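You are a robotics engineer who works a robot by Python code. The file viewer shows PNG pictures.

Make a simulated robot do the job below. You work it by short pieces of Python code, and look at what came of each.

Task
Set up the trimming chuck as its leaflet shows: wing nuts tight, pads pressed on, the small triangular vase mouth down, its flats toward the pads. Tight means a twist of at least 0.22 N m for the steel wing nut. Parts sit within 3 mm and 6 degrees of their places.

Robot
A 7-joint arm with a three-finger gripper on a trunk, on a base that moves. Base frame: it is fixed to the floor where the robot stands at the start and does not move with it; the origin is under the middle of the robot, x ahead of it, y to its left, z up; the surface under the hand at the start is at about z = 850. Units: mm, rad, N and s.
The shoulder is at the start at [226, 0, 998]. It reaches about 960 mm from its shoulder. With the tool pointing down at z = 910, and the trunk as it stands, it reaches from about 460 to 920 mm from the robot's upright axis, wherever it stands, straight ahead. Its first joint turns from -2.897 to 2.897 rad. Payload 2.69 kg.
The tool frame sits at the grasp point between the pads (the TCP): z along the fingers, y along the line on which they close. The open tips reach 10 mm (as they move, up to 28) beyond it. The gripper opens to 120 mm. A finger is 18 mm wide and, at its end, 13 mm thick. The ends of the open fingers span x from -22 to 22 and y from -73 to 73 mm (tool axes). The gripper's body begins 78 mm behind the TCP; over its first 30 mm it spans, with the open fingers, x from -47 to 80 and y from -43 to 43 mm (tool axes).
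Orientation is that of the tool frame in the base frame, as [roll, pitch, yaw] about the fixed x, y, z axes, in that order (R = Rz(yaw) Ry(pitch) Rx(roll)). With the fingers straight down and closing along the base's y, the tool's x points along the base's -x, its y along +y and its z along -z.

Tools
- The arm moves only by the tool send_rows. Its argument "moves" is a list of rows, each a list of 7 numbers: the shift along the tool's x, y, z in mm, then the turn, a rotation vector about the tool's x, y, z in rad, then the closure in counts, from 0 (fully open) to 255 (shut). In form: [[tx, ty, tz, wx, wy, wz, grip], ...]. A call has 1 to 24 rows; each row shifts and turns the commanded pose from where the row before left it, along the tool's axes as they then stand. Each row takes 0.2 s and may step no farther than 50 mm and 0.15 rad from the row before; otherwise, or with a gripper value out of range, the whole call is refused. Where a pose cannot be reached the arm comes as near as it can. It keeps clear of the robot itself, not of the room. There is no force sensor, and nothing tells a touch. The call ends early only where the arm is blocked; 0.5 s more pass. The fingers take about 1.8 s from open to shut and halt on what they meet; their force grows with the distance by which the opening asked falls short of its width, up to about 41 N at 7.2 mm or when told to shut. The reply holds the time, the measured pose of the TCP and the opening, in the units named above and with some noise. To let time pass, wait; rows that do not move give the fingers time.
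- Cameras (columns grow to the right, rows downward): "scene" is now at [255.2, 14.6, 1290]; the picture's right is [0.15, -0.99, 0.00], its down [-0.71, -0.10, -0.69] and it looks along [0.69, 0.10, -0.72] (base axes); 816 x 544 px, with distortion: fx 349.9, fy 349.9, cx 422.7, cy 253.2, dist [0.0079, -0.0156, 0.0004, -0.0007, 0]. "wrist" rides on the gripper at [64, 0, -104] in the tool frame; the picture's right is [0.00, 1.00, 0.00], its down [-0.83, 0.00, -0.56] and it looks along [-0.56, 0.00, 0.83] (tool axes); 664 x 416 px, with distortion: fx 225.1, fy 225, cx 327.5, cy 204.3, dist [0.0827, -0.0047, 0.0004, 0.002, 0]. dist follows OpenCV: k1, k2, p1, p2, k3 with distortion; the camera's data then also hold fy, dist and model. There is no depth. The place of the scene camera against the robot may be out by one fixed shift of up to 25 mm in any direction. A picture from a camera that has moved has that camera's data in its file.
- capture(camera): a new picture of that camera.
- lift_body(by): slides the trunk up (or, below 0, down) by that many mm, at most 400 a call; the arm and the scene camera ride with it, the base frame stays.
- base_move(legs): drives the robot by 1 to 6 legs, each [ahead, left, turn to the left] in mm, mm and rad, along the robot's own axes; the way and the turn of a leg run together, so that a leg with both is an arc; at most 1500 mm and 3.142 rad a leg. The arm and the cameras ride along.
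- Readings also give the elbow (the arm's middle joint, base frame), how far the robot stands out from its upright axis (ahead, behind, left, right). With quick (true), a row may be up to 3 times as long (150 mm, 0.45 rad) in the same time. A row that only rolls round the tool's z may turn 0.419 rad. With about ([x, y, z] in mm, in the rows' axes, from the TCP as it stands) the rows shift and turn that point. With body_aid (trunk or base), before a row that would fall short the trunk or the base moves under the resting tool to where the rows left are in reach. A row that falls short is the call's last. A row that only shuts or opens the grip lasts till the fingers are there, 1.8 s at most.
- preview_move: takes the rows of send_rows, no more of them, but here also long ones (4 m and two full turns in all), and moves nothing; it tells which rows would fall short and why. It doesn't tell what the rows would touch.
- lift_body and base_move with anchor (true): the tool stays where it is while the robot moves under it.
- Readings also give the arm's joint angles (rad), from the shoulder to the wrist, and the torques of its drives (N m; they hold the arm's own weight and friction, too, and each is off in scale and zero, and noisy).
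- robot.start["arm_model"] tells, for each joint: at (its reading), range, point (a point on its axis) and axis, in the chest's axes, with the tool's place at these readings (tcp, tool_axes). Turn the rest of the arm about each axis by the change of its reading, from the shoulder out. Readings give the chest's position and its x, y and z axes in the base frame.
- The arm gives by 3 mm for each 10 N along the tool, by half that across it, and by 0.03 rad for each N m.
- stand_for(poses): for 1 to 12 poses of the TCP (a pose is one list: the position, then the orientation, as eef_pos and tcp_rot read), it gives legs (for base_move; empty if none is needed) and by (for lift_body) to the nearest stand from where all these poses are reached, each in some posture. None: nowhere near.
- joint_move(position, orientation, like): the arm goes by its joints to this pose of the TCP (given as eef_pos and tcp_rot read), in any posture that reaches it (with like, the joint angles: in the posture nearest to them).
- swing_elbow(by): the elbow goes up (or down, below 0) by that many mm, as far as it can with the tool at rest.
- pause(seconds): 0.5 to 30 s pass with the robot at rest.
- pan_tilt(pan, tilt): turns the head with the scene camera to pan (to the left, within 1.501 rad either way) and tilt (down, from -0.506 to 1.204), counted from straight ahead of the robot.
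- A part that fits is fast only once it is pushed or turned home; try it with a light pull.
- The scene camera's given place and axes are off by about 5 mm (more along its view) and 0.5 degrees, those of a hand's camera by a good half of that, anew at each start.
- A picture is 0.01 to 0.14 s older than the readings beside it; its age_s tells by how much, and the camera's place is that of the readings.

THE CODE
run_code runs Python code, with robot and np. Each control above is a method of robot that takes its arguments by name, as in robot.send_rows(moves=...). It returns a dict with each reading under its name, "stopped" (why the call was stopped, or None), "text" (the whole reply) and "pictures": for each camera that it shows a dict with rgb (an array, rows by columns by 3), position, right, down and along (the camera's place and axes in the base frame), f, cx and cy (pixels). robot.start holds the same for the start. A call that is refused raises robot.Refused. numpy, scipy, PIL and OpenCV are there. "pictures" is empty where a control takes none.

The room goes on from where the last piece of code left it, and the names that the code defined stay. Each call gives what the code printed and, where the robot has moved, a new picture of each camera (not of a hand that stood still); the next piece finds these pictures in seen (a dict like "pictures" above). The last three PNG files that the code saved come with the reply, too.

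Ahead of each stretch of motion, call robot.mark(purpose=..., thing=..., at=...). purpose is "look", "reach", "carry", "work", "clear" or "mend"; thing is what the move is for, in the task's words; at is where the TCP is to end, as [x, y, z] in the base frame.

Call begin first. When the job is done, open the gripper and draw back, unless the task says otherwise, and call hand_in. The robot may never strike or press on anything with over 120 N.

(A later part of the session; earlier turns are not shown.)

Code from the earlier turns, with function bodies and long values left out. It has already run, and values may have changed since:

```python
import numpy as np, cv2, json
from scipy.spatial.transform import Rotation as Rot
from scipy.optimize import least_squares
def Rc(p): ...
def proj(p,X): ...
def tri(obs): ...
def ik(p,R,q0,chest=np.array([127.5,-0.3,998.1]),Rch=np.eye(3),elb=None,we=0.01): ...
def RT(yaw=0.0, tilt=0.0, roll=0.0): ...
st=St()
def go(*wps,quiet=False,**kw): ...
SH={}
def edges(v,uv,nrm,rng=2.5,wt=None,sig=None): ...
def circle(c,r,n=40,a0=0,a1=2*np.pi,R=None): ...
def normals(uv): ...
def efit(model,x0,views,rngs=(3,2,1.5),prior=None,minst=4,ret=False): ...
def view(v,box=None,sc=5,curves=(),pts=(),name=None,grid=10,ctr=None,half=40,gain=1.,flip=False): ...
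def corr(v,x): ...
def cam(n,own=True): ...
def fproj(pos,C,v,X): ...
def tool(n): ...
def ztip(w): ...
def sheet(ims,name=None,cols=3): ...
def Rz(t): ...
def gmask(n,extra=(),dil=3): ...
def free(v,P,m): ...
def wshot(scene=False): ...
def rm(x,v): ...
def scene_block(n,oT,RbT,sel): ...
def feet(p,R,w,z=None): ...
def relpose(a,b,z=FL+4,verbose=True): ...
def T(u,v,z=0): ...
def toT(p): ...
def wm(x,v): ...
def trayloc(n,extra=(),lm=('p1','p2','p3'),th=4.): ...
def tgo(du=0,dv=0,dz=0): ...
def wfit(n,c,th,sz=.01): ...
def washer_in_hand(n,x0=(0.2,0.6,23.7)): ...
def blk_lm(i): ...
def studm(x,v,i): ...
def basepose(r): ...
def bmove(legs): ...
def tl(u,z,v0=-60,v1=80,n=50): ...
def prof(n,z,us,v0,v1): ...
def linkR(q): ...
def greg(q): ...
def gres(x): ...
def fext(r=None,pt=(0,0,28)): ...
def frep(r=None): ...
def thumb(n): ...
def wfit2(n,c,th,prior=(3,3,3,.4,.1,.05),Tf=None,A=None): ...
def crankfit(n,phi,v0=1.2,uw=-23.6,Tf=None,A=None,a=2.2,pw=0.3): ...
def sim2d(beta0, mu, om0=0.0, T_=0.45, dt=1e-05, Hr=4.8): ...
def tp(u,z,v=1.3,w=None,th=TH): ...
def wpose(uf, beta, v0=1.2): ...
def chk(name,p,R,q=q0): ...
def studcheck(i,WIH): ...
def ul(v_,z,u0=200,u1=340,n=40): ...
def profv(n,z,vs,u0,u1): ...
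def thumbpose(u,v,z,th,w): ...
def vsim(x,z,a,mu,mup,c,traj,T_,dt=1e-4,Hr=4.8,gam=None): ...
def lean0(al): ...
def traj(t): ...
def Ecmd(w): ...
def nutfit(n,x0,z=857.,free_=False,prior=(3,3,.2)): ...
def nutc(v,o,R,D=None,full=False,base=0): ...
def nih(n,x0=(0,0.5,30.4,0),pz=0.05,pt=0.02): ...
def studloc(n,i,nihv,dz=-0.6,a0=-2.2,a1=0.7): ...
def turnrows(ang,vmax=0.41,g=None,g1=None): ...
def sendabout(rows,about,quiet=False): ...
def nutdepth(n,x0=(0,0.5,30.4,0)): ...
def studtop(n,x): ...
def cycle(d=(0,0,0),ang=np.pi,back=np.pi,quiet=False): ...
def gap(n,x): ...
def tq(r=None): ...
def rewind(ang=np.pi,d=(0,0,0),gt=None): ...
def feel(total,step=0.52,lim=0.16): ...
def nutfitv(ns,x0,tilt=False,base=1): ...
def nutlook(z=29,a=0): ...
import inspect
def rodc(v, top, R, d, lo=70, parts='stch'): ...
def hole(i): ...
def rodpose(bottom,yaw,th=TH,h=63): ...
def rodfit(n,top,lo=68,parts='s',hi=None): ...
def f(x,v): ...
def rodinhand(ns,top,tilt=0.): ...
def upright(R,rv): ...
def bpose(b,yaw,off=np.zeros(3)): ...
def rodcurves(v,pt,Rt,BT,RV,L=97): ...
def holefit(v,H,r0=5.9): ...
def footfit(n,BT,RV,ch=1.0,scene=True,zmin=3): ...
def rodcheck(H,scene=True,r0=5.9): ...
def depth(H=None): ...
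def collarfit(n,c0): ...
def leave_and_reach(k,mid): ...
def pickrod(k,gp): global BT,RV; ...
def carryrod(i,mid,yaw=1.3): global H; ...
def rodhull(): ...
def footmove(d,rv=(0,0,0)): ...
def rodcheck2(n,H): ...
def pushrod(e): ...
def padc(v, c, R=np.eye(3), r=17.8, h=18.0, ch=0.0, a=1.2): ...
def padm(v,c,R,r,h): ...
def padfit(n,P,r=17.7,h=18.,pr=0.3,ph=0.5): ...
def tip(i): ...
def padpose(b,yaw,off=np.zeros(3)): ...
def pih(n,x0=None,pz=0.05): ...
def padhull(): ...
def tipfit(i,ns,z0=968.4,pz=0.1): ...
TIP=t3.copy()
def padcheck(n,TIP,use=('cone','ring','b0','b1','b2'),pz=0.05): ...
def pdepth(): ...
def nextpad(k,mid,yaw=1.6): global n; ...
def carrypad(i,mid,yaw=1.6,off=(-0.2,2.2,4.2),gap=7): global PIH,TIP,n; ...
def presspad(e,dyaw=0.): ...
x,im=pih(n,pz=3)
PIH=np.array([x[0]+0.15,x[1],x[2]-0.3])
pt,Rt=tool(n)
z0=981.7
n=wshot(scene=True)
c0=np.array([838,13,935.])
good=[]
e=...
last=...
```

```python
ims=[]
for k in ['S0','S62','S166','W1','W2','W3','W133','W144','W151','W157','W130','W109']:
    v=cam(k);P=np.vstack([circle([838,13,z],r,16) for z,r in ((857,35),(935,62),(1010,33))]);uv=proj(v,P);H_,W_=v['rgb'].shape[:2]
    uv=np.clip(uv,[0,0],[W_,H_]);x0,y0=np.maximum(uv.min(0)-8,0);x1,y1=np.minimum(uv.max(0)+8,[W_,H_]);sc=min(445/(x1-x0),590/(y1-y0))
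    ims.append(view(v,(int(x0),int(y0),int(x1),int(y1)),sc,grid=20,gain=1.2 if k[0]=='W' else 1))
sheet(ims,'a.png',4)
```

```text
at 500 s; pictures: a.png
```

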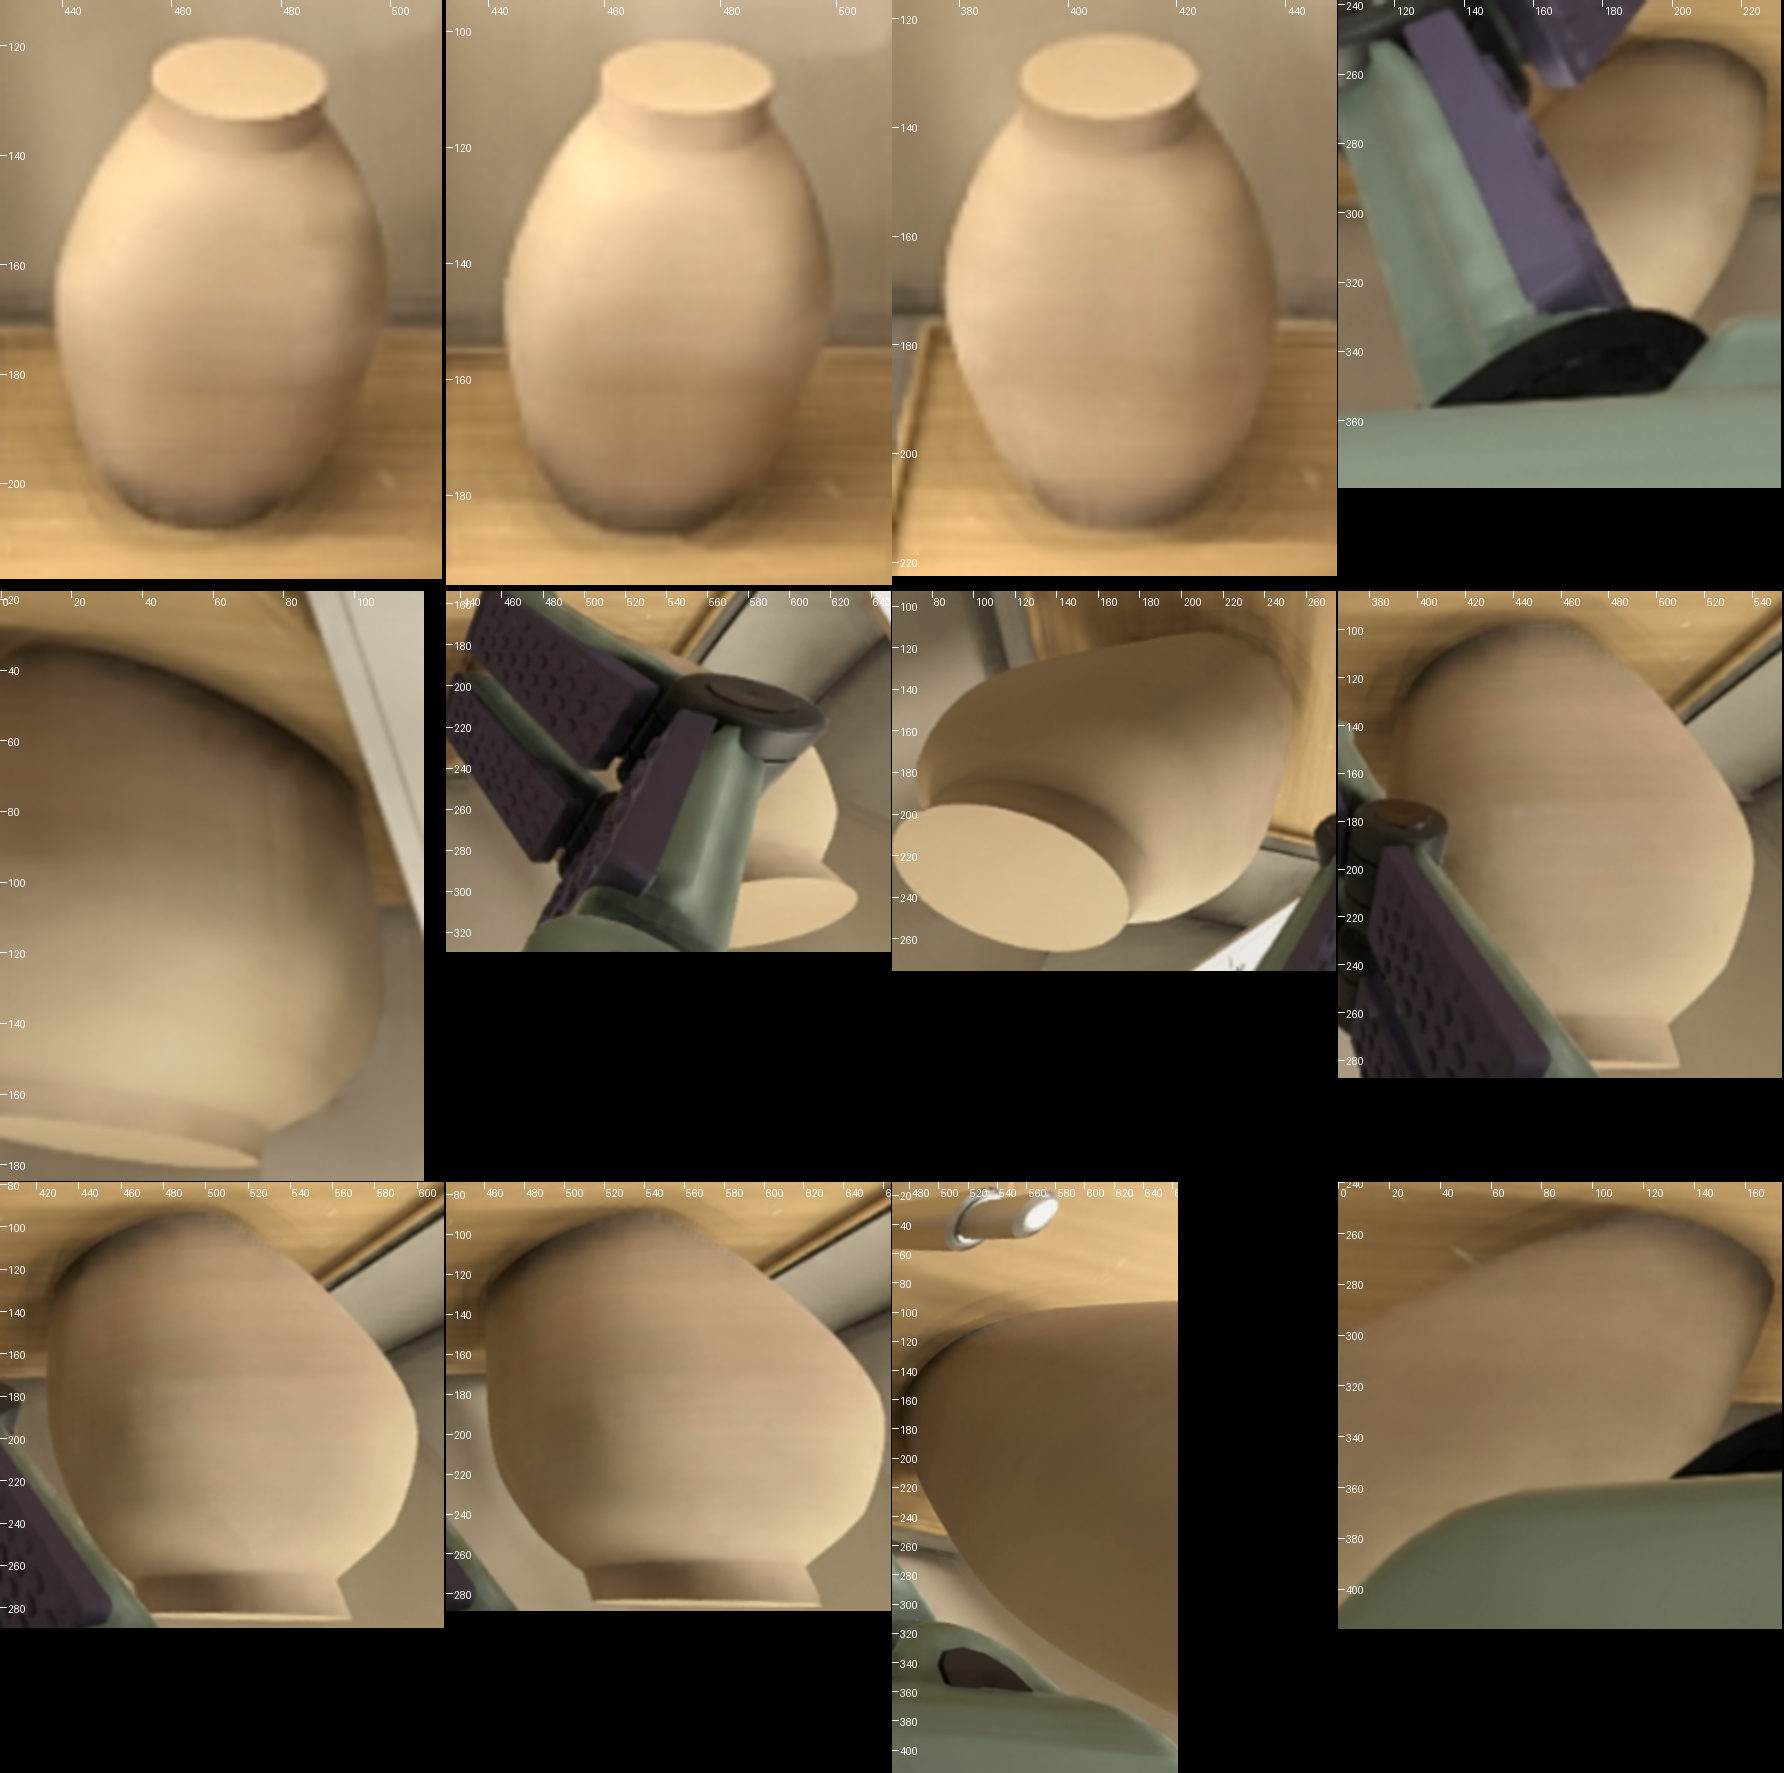

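```python
X,res=tri([(cam('S0'),(472.3,126)),(cam('S62'),(474.3,107.7)),(cam('S166'),(407.5,130.5)),(cam('W133'),(120,228))]);print(X,res)
def f(x,v): return [(circle(x[:3],x[3],60),None)]
x,rms=efit(f,[*X,28],[cam(k) for k in ('S0','S62','S166','W133')],(5,4,3,2,1.5),minst=2);print(x,rms)
for k in ('S0','S62','S166','S134','W133'):
    xx,r_=efit(lambda y,v:f([y[0],y[1],1018.5,y[2]],v),[x[0],x[1],x[3]],[cam(k)],(5,4,3,2,1.5),minst=2);print(k,xx.round(2),round(r_,2))
ims=[]
for k in ['S0','S166','W133','W144','W151','W157','W2','W3']:
    v=cam(k);P=circle(x[:3],x[3],60);uv=proj(v,np.vstack([P,P-[0,0,15]]));H_,W_=v['rgb'].shape[:2]
    uv=np.clip(uv,[0,0],[W_,H_]);x0,y0=np.maximum(uv.min(0)-8,0);x1,y1=np.minimum(uv.max(0)+8,[W_,H_]);sc=min(595/(x1-x0),590/(y1-y0))
    ims.append(view(v,(int(x0),int(y0),int(x1),int(y1)),sc,[P],grid=20,gain=1.2 if k[0]=='W' else 1))
sheet(ims,'a.png',3);VF=x.copy()
```

```text
[ 849.259   15.799 1009.868] [array([0.1, 0.1]), array([-0.2,  0.5]), array([0.5, 0.3]), array([-2.9,  2.4])]
[ 845.169   15.705 1012.246   28.193] 0.25954020752849016
S0 [832.58  16.25  27.35] 0.1
S62 [831.32  16.24  27.33] 0.23
S166 [833.81  13.74  27.39] 0.09
S134 [833.7   13.91  27.36] 0.12
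W133 [840.8    7.62  26.63] 0.16
at 500 s; pictures: a.png
```

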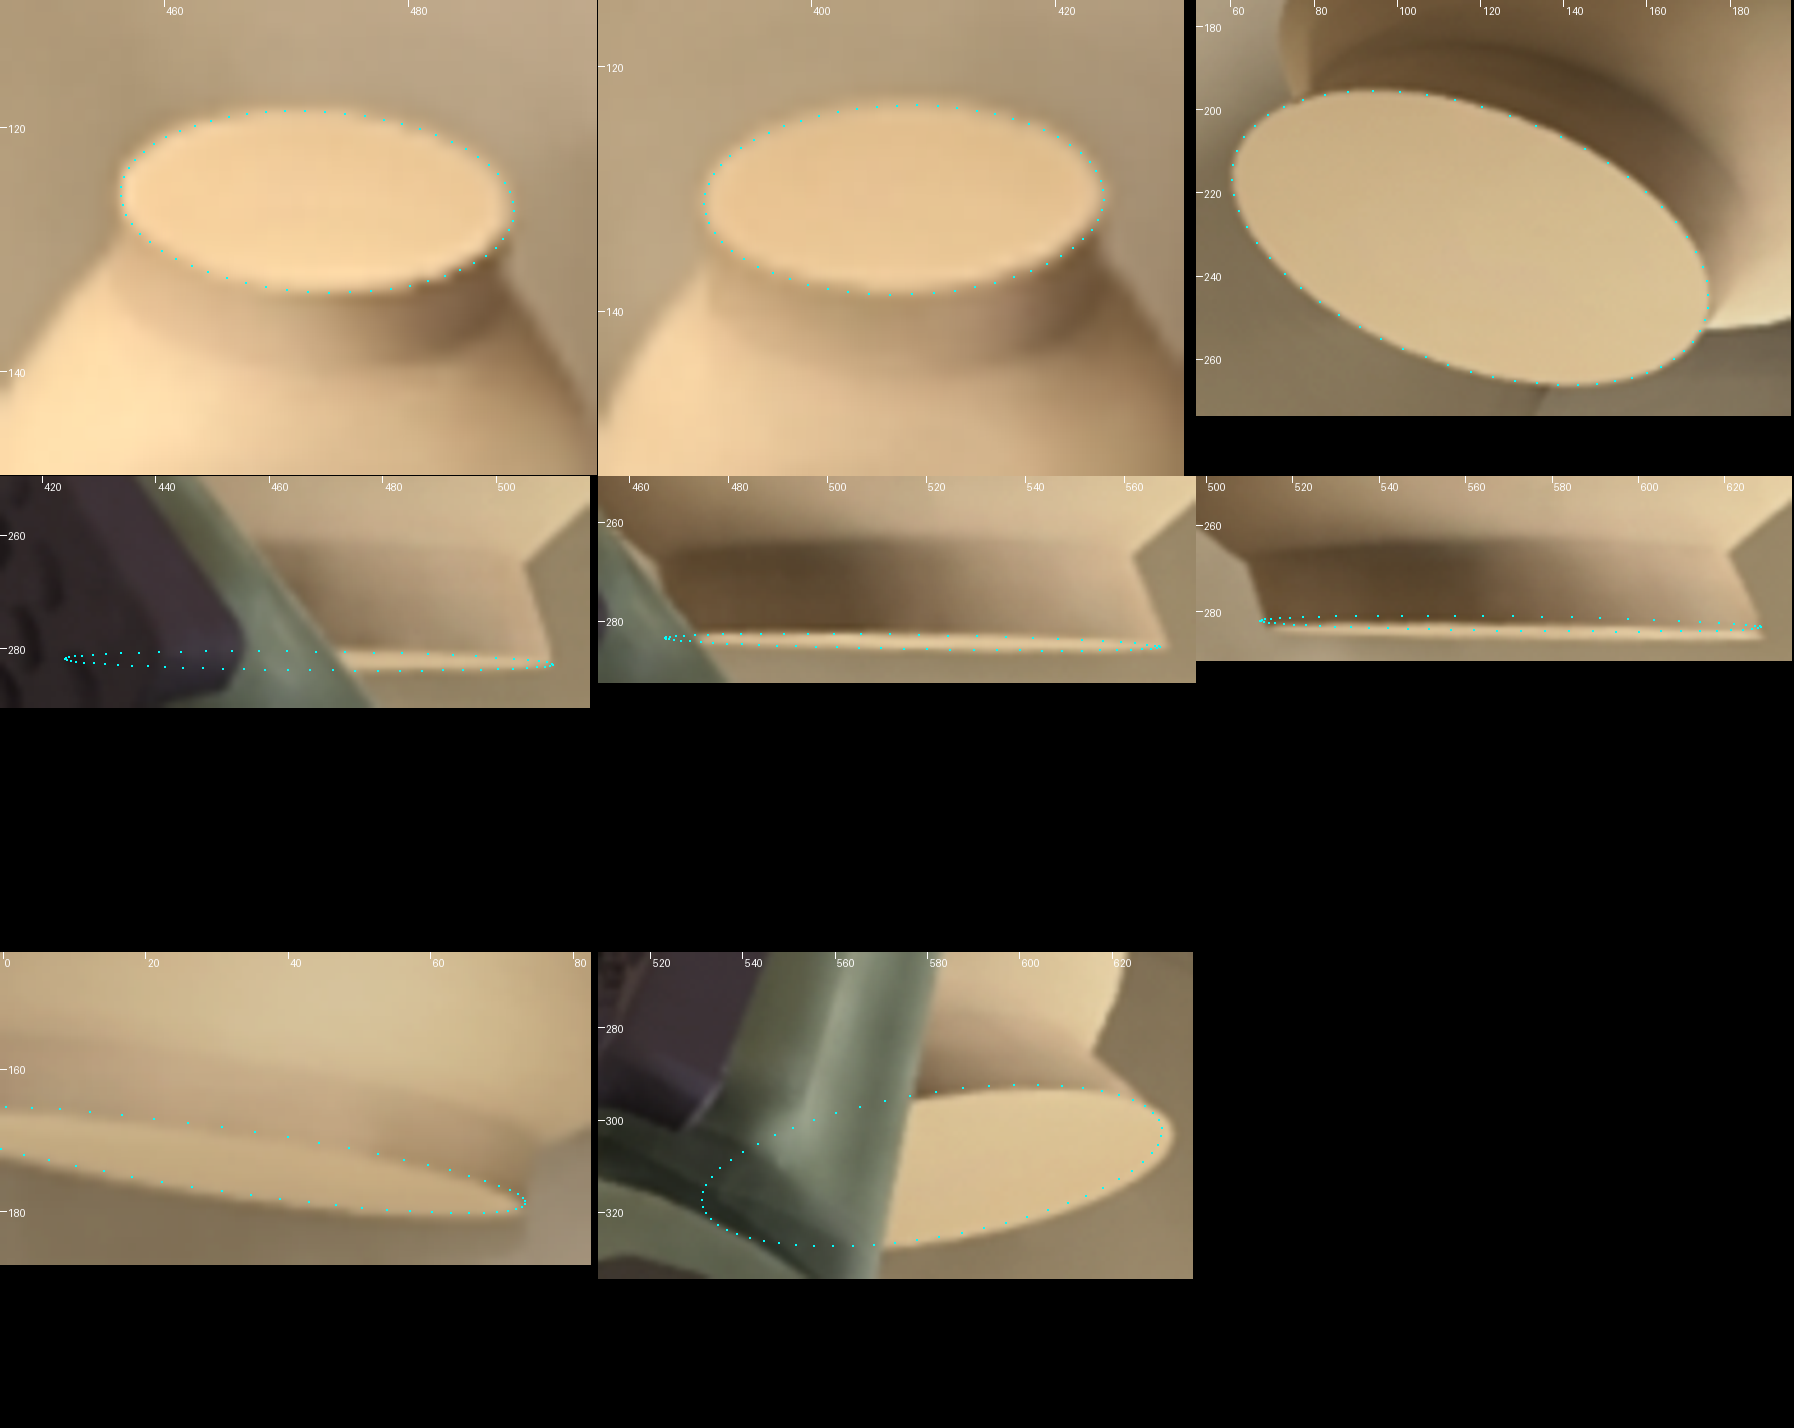

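```python
from scipy.interpolate import CubicSpline
ZK=np.array([0,14,30,48,66,84,100,114,126,136,144.])   # height over the mouth
ZA=np.array([0,30,60,90,118,144.])
def vshape(s):
    R=CubicSpline(ZK,s[:11],bc_type='natural');A=CubicSpline(ZA,s[11:17],bc_type='natural');return R,A,s[17]
TG=np.linspace(0,np.pi,91)
def vsil(v,o,Rv,s,hs):
    """o: centre of mouth; Rv: vase axes (x toward a corner); -> two outlines, nan where none"""
    R,A,k6=vshape(s);C=Rv.T@(v['position']-o);psi=np.arctan2(C[1],C[0]);out=[];h=hs[:,None]
    for sg in(1,-1):
        th=psi+sg*TG[None,:];w=np.cos(3*th)+k6*np.cos(6*th);wt=-3*np.sin(3*th)-6*k6*np.sin(6*th)
        r=R(h)+A(h)*w;rt=A(h)*wt;rz=R(h,1)+A(h,1)*w;c,s_=np.cos(th),np.sin(th)
        nx=c+rt/r*s_;ny=s_-rt/r*c;g=nx*(C[0]-r*c)+ny*(C[1]-r*s_)-rz*(C[2]-h)
        neg=g<0;j=np.argmax(neg,1);ok=neg.any(1)&(j>0);j=np.maximum(j,1);i=np.arange(len(hs));t=g[i,j-1]/(g[i,j-1]-g[i,j]+1e-12);t=np.clip(t,0,1)
        a=psi+sg*(TG[j-1]+t*TG[1]);rr=R(hs)+A(hs)*(np.cos(3*a)+k6*np.cos(6*a));P=o+np.c_[rr*np.cos(a),rr*np.sin(a),hs]@Rv.T
        out.append((P,ok&(TG[j]>0.35)&(TG[j]<2.6)))
    return out
s0=np.r_[[33,39,44,49,52,53.5,52,48,42,35,28.2],[0,2,3.5,4,3,0],0.]
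HS=np.linspace(3,142,48)
VV=['S0','S62','S166','W133','W144','W151','W157','W2','W130','W109','W145','W158']
def vshow(o,Rv,s,names,cams=None,name='a.png',cols=4):
    ims=[]
    for k in names:
        v=cam(k) if cams is None else cams[k];cs=[P[ok] for P,ok in vsil(v,o,Rv,s,HS)]+[circle(o+Rv[:,2]*155.4,28.2,50,R=Rv)];uv=proj(v,np.vstack(cs));H_,W_=v['rgb'].shape[:2]
        uv=np.clip(uv,[0,0],[W_,H_]);x0,y0=np.maximum(uv.min(0)-12,0);x1,y1=np.minimum(uv.max(0)+12,[W_,H_]);sc=min((1780/cols)/(x1-x0),590/(y1-y0))
        ims.append(view(v,(int(x0),int(y0),int(x1),int(y1)),sc,cs,grid=20,gain=1.2 if k[0]=='W' else 1))
    sheet(ims,name,cols)
o0=np.array([845.1,15.7,857.])
s1=s0.copy();s1[11:17]=0
vshow(o0,np.eye(3),s1,VV)
```

```text
at 500 s; pictures: a.png
```

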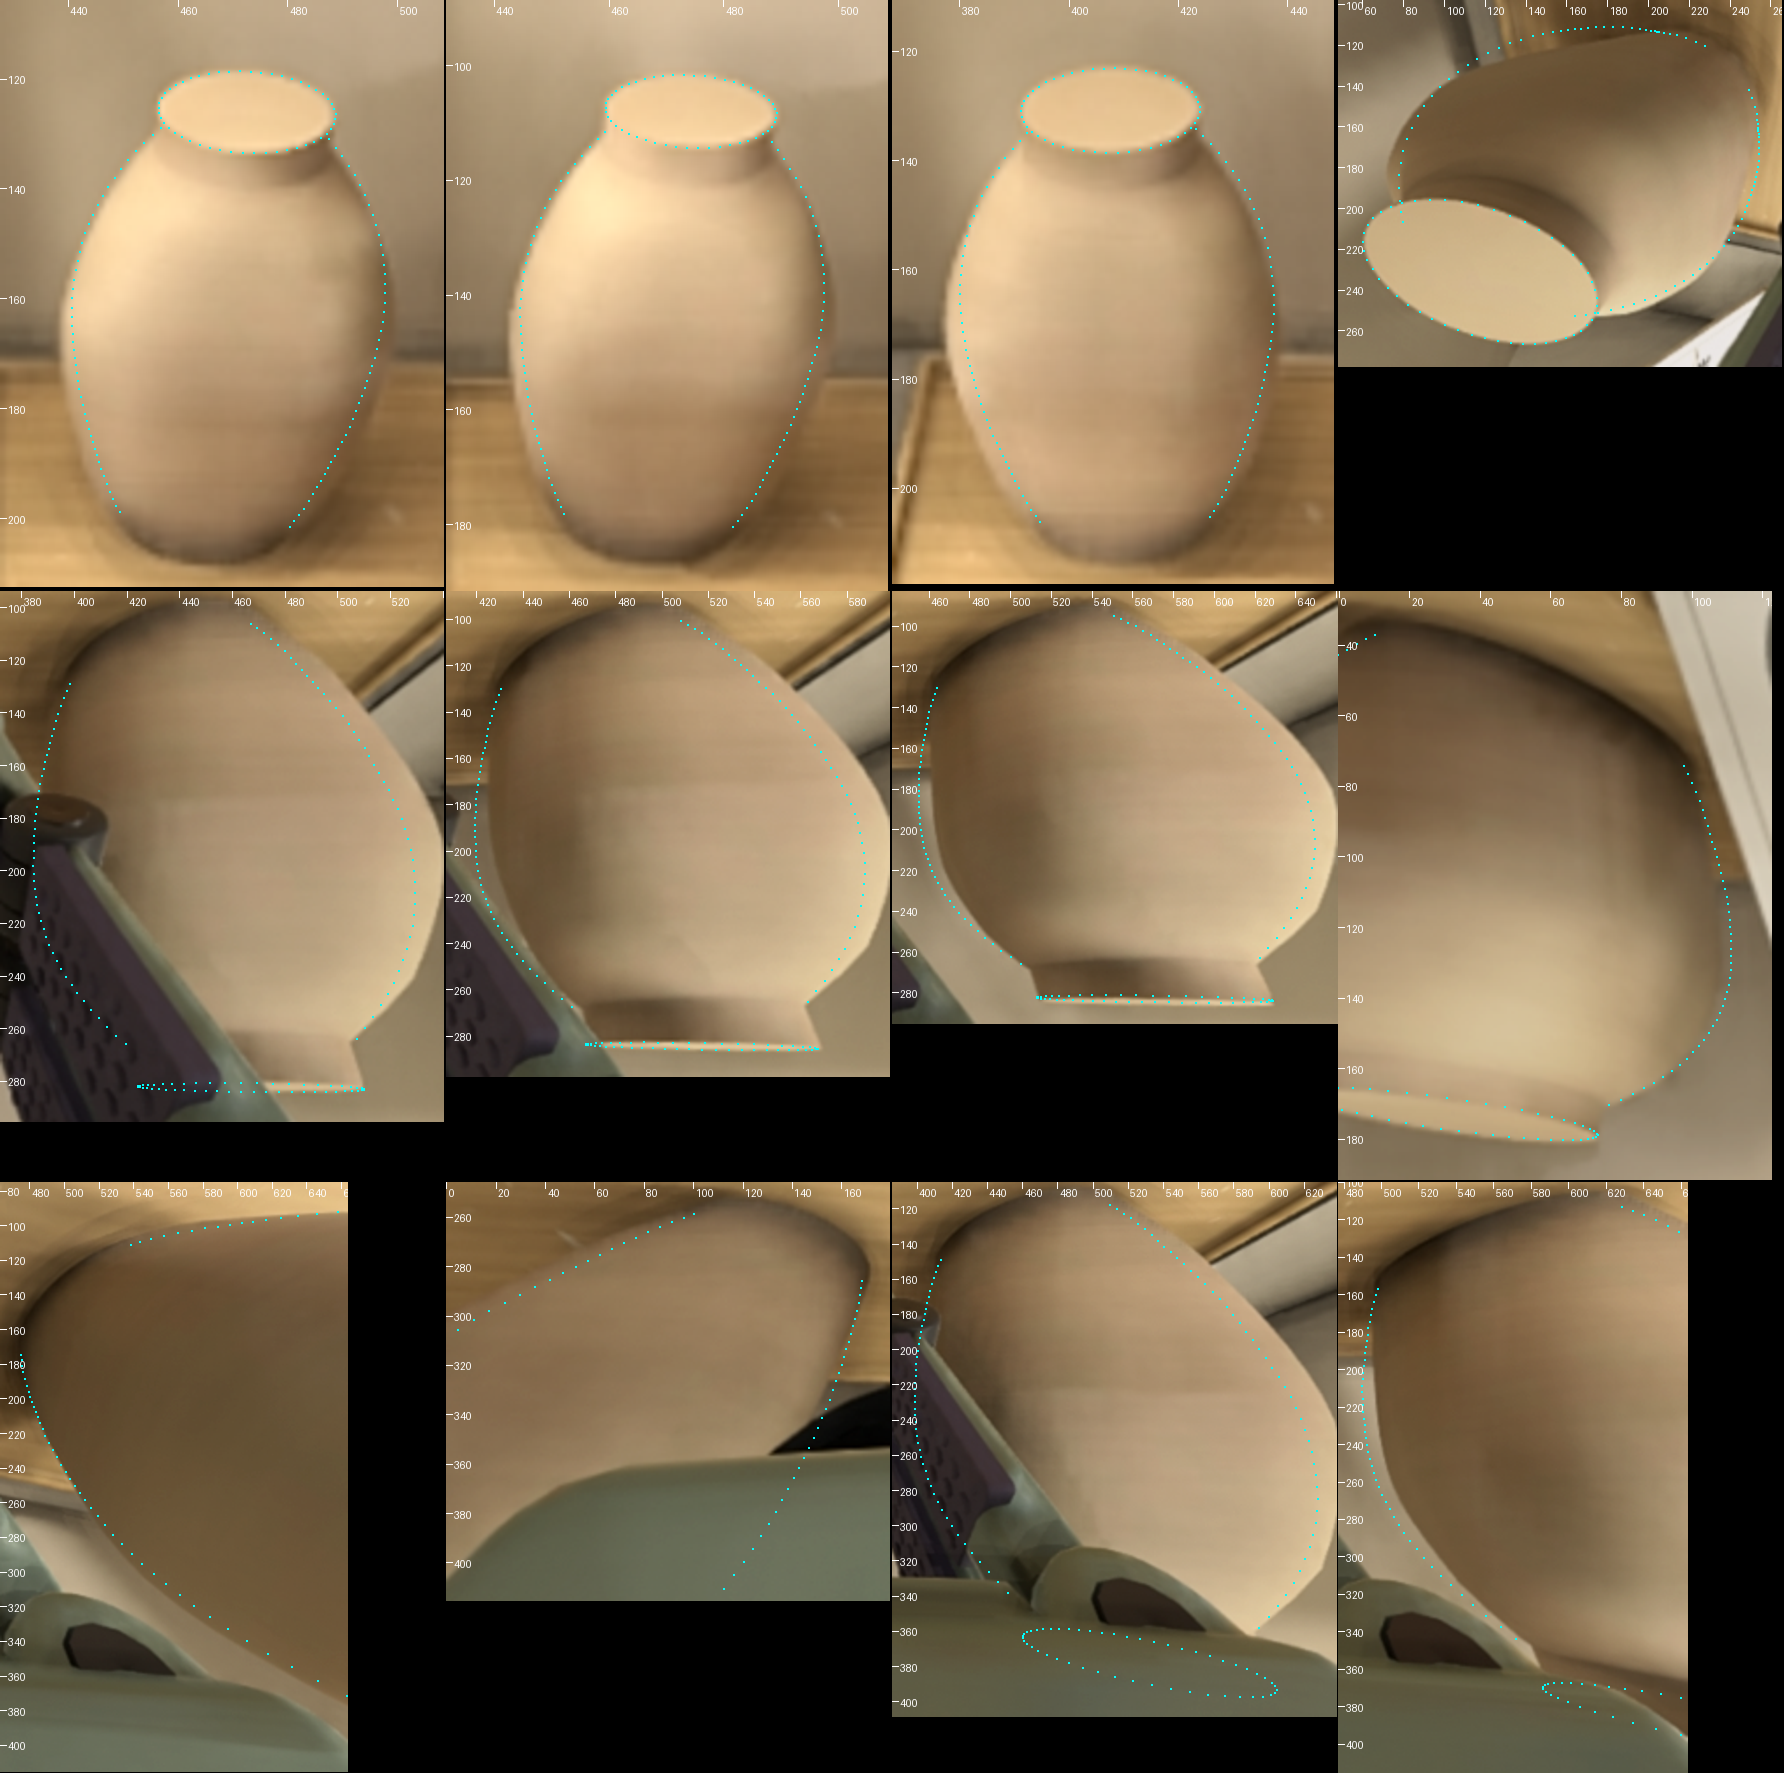

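```python
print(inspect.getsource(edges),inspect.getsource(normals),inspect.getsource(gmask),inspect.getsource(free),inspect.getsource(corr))
def vfit(names,o,phi,s,rngs=(8,6,4,3,2,1.5),fitshape=True,extra=(),sp=0.5,sr=0.002,verbose=True):
    V0={k:cam(k) for k in names};M={k:(gmask(k,extra) if k[0]=='W' else None) for k in names};nv=len(names)
    x=np.r_[o[:2],phi,s,np.zeros(6*nv)];x0=x.copy()
    def cv(x,i,k): return corr(V0[k],x[21+6*i:27+6*i])
    def curves(x,v):
        oo=np.r_[x[:2],o[2]];Rv=Rz(x[2]);return vsil(v,oo,Rv,x[3:21],HS)+[(circle(oo+[0,0,155.4],28.2,50),np.ones(50,bool))]
    for rng in rngs:
        data=[]
        for i,k in enumerate(names):
            v=cv(x,i,k);dd=[];H_,W_=v['rgb'].shape[:2]
            for j,(P,ok) in enumerate(curves(x,v)):
                c=(P-v['position'])@Rc(v);ok=ok&(c[:,2]>20)&(np.hypot(c[:,0],c[:,1])<1.9*c[:,2]);uv=proj(v,P);ok&=(uv[:,0]>4)&(uv[:,0]<W_-5)&(uv[:,1]>4)&(uv[:,1]<H_-5)
                if M[k] is not None: ok&=free(v,P,M[k])
                if j==2 and abs(v['position'][2]-(o[2]+155))<40: ok&=False
                if j<2: ok&=np.r_[ok[1:],True]&np.r_[True,ok[:-1]]
                uv=np.clip(np.nan_to_num(uv),-50,900);nn=normals(uv);e,s_=edges(v,uv,nn,rng*(0.5 if k[0]=='S' and rng>2 else 1),None)
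                w=np.sqrt(np.clip(s_/8,0,1))*(s_>1.5)*ok;dd.append((e,nn,w))
            data.append(dd)
        def res(x):
            out=[]
            for i,k in enumerate(names):
                v=cv(x,i,k)
                for (P,_),(e,nn,w) in zip(curves(x,v),data[i]): m=w>0;out.append(((fproj(v['position'],Rc(v),v,P[m])-e[m])*nn[m]).sum(1)*w[m])
            pr=np.r_[5,5,1,[5]*11 if fitshape else [1e-3]*11,[3]*6 if fitshape else [1e-3]*6,0.1 if fitshape else 1e-4,np.tile([sp]*3+[sr]*3,nv)]
            out.append((x-x0)/pr*0.5);return np.concatenate(out)
        r=least_squares(res,x,loss='soft_l1',f_scale=0.3,x_scale='jac',max_nfev=12);x=r.x
        if verbose: print(rng,x[:2].round(2),'phi deg',np.degrees(x[2]).round(2),'rms',np.sqrt(np.mean(r.fun**2)).round(2))
    return x,{k:cv(x,i,k) for i,k in enumerate(names)}
import time;t0=time.time()
xv,cams=vfit(VV,o0,np.radians(10),s0);print(time.time()-t0,xv[3:21].round(2))
vshow(np.r_[xv[:2],857],Rz(xv[2]),xv[3:21],VV,cams)
```

```text
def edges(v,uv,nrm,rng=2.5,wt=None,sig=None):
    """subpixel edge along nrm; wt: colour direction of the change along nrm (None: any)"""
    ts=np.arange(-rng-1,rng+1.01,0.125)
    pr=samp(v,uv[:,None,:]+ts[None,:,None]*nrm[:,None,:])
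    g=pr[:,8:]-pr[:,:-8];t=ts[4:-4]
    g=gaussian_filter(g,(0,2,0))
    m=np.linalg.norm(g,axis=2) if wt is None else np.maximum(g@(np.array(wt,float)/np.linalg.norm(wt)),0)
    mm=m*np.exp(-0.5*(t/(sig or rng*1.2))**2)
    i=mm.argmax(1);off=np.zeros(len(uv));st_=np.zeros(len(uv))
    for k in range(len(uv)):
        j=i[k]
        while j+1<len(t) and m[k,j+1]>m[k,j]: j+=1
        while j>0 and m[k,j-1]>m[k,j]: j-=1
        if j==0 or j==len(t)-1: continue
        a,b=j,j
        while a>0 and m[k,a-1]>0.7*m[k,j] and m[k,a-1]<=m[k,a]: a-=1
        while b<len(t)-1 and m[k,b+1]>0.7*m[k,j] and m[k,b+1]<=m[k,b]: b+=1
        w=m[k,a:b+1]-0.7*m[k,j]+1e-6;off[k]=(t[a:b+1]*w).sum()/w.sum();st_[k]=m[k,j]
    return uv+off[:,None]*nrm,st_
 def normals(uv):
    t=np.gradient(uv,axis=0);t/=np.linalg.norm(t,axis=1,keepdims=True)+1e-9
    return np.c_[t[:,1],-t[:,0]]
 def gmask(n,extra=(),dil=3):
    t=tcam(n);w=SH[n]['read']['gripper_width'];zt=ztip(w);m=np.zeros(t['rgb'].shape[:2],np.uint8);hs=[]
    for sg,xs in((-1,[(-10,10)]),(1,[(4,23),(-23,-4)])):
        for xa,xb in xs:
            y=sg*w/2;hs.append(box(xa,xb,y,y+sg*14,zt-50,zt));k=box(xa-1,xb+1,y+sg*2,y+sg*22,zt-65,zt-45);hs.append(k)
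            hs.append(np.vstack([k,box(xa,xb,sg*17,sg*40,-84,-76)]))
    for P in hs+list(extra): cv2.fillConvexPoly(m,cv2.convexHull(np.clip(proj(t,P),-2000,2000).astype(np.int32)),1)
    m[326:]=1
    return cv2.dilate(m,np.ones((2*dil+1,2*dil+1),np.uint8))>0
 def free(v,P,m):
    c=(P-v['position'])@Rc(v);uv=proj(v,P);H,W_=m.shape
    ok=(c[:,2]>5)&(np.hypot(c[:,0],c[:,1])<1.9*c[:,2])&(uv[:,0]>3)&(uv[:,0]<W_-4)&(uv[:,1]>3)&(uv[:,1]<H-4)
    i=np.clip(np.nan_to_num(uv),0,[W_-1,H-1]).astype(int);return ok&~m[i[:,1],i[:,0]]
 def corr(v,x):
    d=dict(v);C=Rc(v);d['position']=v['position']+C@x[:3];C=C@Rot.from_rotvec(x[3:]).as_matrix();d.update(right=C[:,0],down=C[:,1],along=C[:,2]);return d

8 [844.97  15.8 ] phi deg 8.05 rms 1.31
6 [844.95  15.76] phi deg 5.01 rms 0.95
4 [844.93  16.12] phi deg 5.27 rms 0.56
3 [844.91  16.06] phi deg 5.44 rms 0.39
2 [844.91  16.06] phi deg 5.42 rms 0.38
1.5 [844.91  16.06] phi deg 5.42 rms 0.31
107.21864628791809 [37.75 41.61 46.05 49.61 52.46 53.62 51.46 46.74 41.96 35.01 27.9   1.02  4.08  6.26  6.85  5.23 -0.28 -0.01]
at 500 s; pictures: a.png
```

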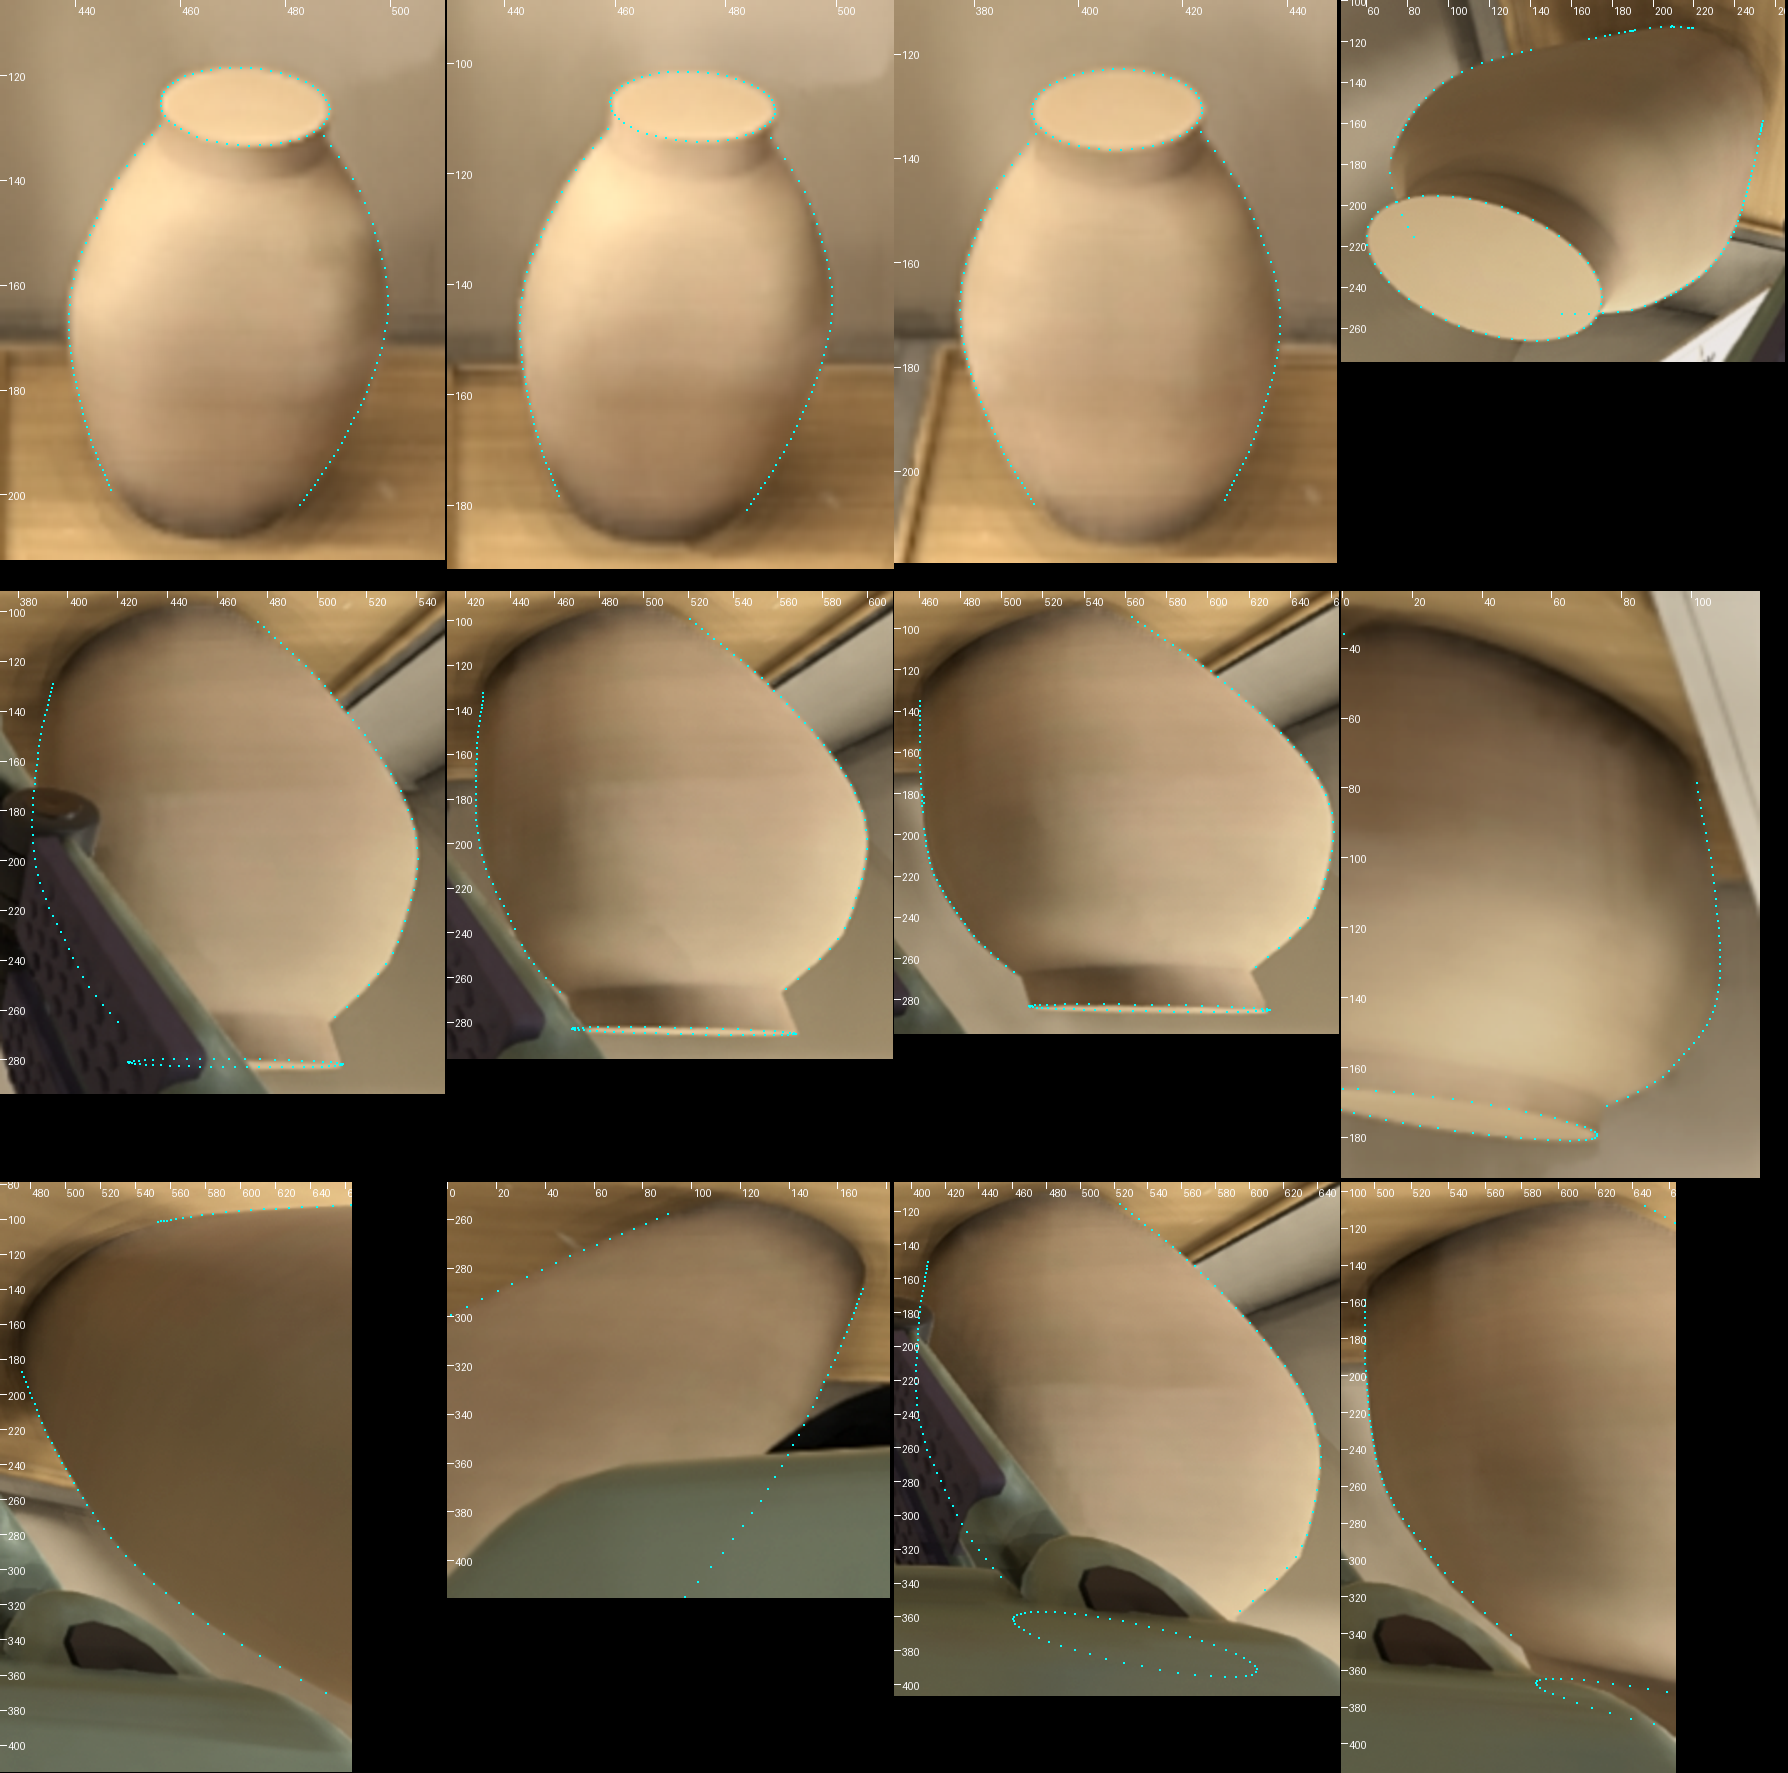

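```python
VS=xv[3:21].copy();VO=np.r_[xv[:2],857.];VPHI=xv[2]
print(ztip(56),ztip(72))
q0=np.array(st.last['joint angles']);ch=np.array(st.last['chest position']);print(q0,ch)
YV=VPHI+np.radians(60)
for up in (100,140):
    q=q0.copy()
    for name,p,yaw in [('pick',[845,16,1029],YV),('lift',[800,30,1130],YV),('carry',[680,120,1168],YV),('over',[582,271,1165],YV+0.03),('place',[582,271,1050],YV+0.03),('cap',[715,-247,893],0.9),('capplace',[582,271,1075],1.17)]:
        q,e1,e2,el=ik(np.array(p,float),RT(yaw),q,chest=ch+[0,0,up]);print(up,name,q.round(2),round(e1,1),round(e2,3),el.round(0))
print(robot.stand_for(poses=[[*p,*Rot.from_matrix(RT(YV)).as_euler('xyz')] for p in ([845,16,1029],[680,120,1168],[582,271,1165],[715,-247,893])])['text'])
```

```text
27.28710449830154 25.25395081190813
[-1.93   1.911  1.248  1.789  1.159  1.801  1.929] [ 157.4 -110.   997.2]
100 pick [-0.87  1.86  1.5   1.26  1.31  1.72  1.58] 0.0 0.0 [ 507.  130. 1202.]
100 lift [-0.96  1.99  1.38  1.27  1.21  1.86  1.59] 0.0 0.0 [ 474.  136. 1251.]
100 carry [-1.35  1.99  1.18  1.52  1.14  1.95  1.66] 0.0 0.0 [ 359.  199. 1256.]
100 over [-1.65  1.93  1.15  1.45  1.23  2.01  2.01] 0.0 0.0 [ 263.  223. 1238.]
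100 place [-1.72  1.76  1.26  1.67  1.34  1.85  1.95] 0.0 0.0 [ 238.  242. 1177.]
100 cap [-0.65  1.6   1.51  1.89  1.53  1.62  1.  ] 0.0 0.0 [ 564.   81. 1109.]
100 capplace [-1.66  1.68  1.12  1.63  1.41  2.01  1.94] 0.0 0.0 [ 257.  247. 1153.]
140 pick [-0.88  1.8   1.53  1.31  1.36  1.67  1.56] 0.0 0.0 [ 507.  138. 1221.]
140 lift [-0.98  1.93  1.4   1.36  1.24  1.81  1.56] 0.0 0.0 [ 472.  149. 1271.]
140 carry [-1.38  1.93  1.21  1.61  1.17  1.89  1.64] 0.0 0.0 [ 354.  210. 1276.]
140 over [-1.68  1.86  1.17  1.54  1.26  1.96  1.99] 0.0 0.0 [ 253.  232. 1255.]
140 place [-1.74  1.7   1.31  1.72  1.39  1.81  1.94] 0.0 0.0 [ 233.  246. 1194.]
140 cap [-0.66  1.5   1.54  1.89  1.63  1.62  1.01] 0.0 0.0 [ 564.   81. 1112.]
140 capplace [-1.67  1.59  1.14  1.69  1.49  1.99  1.93] 0.0 0.0 [ 253.  251. 1161.]
legs: None
by: None
at 500 s; pictures: scene, wrist
```

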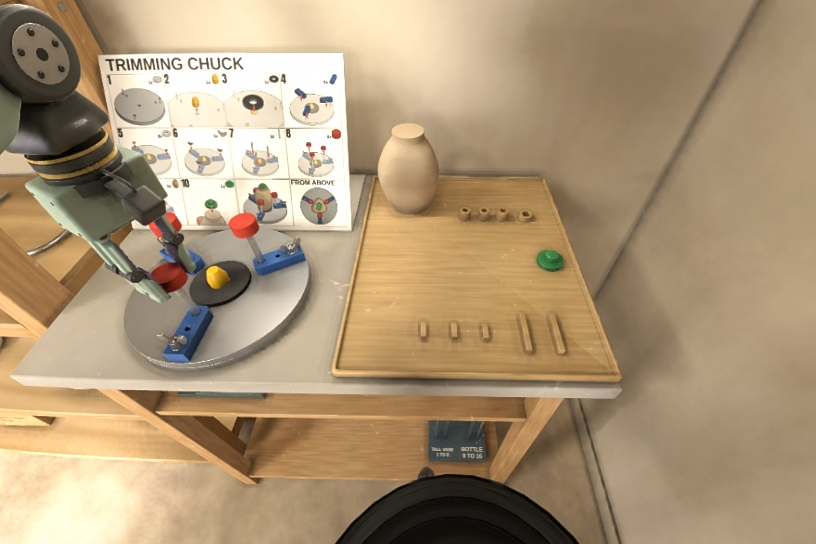

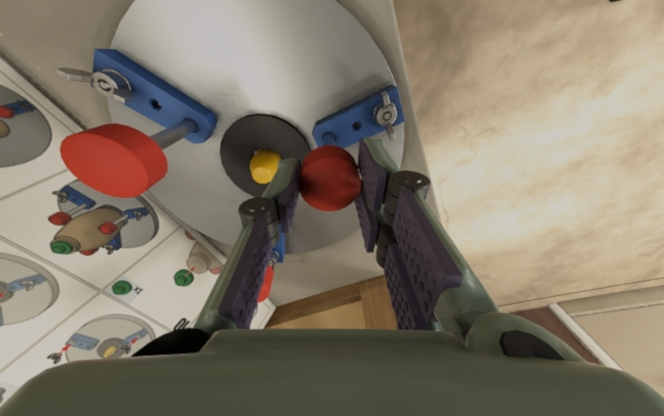

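```python
eu=[float(a) for a in Rot.from_matrix(RT(YV)).as_euler('xyz')];print(eu,st.last['tcp_rot'])
for p in ([845,16,1029],[800,30,1130],[680,120,1168],[582,271,1165],[582,271,1050],[715,-247,893]):
    r=robot.stand_for(poses=[[*map(float,p),*eu]]);print(p,r['text'].replace('\n',' | '))
print(st.last['text'])
print({k:(v if k not in('pictures','arm_model','text') else None) for k,v in robot.start.items()})
```

```text
[3.1415926535897927, 0.0, -1.9997971200380165] [3.135, -0.002, -1.889]
[845, 16, 1029] legs: [[75.0, 75.0, 0.0]] | by: 0.0
[800, 30, 1130] legs: [[150.0, 0.0, 0.0]] | by: 0.0
[680, 120, 1168] legs: None | by: None
[582, 271, 1165] legs: [[150.0, 150.0, 0.0]] | by: 0.0
[582, 271, 1050] legs: [] | by: 0.0
[715, -247, 893] legs: [] | by: 0.0
clock: 499.7
eef_pos: [516.1, 262.0, 986.1]
tcp_rot: [3.135, -0.002, -1.889]
gripper_width: 35.6
joint angles: [-1.93, 1.911, 1.248, 1.789, 1.159, 1.801, 1.929]
joint torques: [0.4, 19.26, -10.84, -2.51, -0.03, -0.65, 0.05]
elbow: [170.2, 214.1, 1126.6]
joints allow a turn about the tool's z of: [1.047, -0.175]
trunk travel left (down, up): [-576.0, 38.0]
robot x, y, heading: [32.7, -109.4, -0.002]
stands out: [533.0, 306.0, 424.0, 306.0]
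chest position: [157.4, -110.0, 997.2]
chest axes: [[1.0, 0.0, 0.0004], [0.0, 1.0, 0.0002], [-0.0004, -0.0002, 1.0]]
head pan, tilt: [0.147, 0.805]
{'stopped': None, 'text': None, 'clock': 0.0, 'eef_pos': [484.2, -115.4, 1073.0], 'tcp_rot': [3.14, 0.001, -3.141], 'gripper_width': 120.1, 'joint angles': [-0.757, 1.929, 0.799, 2.098, 0.817, 1.969, 1.496], 'joint torques': [-0.07, 15.72, -8.86, -4.38, -0.12, 0.12, 0.07], 'elbow': [482.1, 205.0, 1148.3], 'trunk travel left (down, up)': [-575.0, 38.0], 'robot x, y, heading': [0.9, 1.8, 0.002], 'stands out': [561.0, 306.0, 306.0, 306.0], 'chest position': [127.5, -0.3, 998.1], 'chest axes': [[1.0, 0.0, 0.0], [0.0, 1.0, 0.0], [0.0, 0.0, 1.0]], 'head pan, tilt': [0.147, 0.805], 'pictures': None, 'arm_model': None}
at 500 s; pictures: scene, wrist
```

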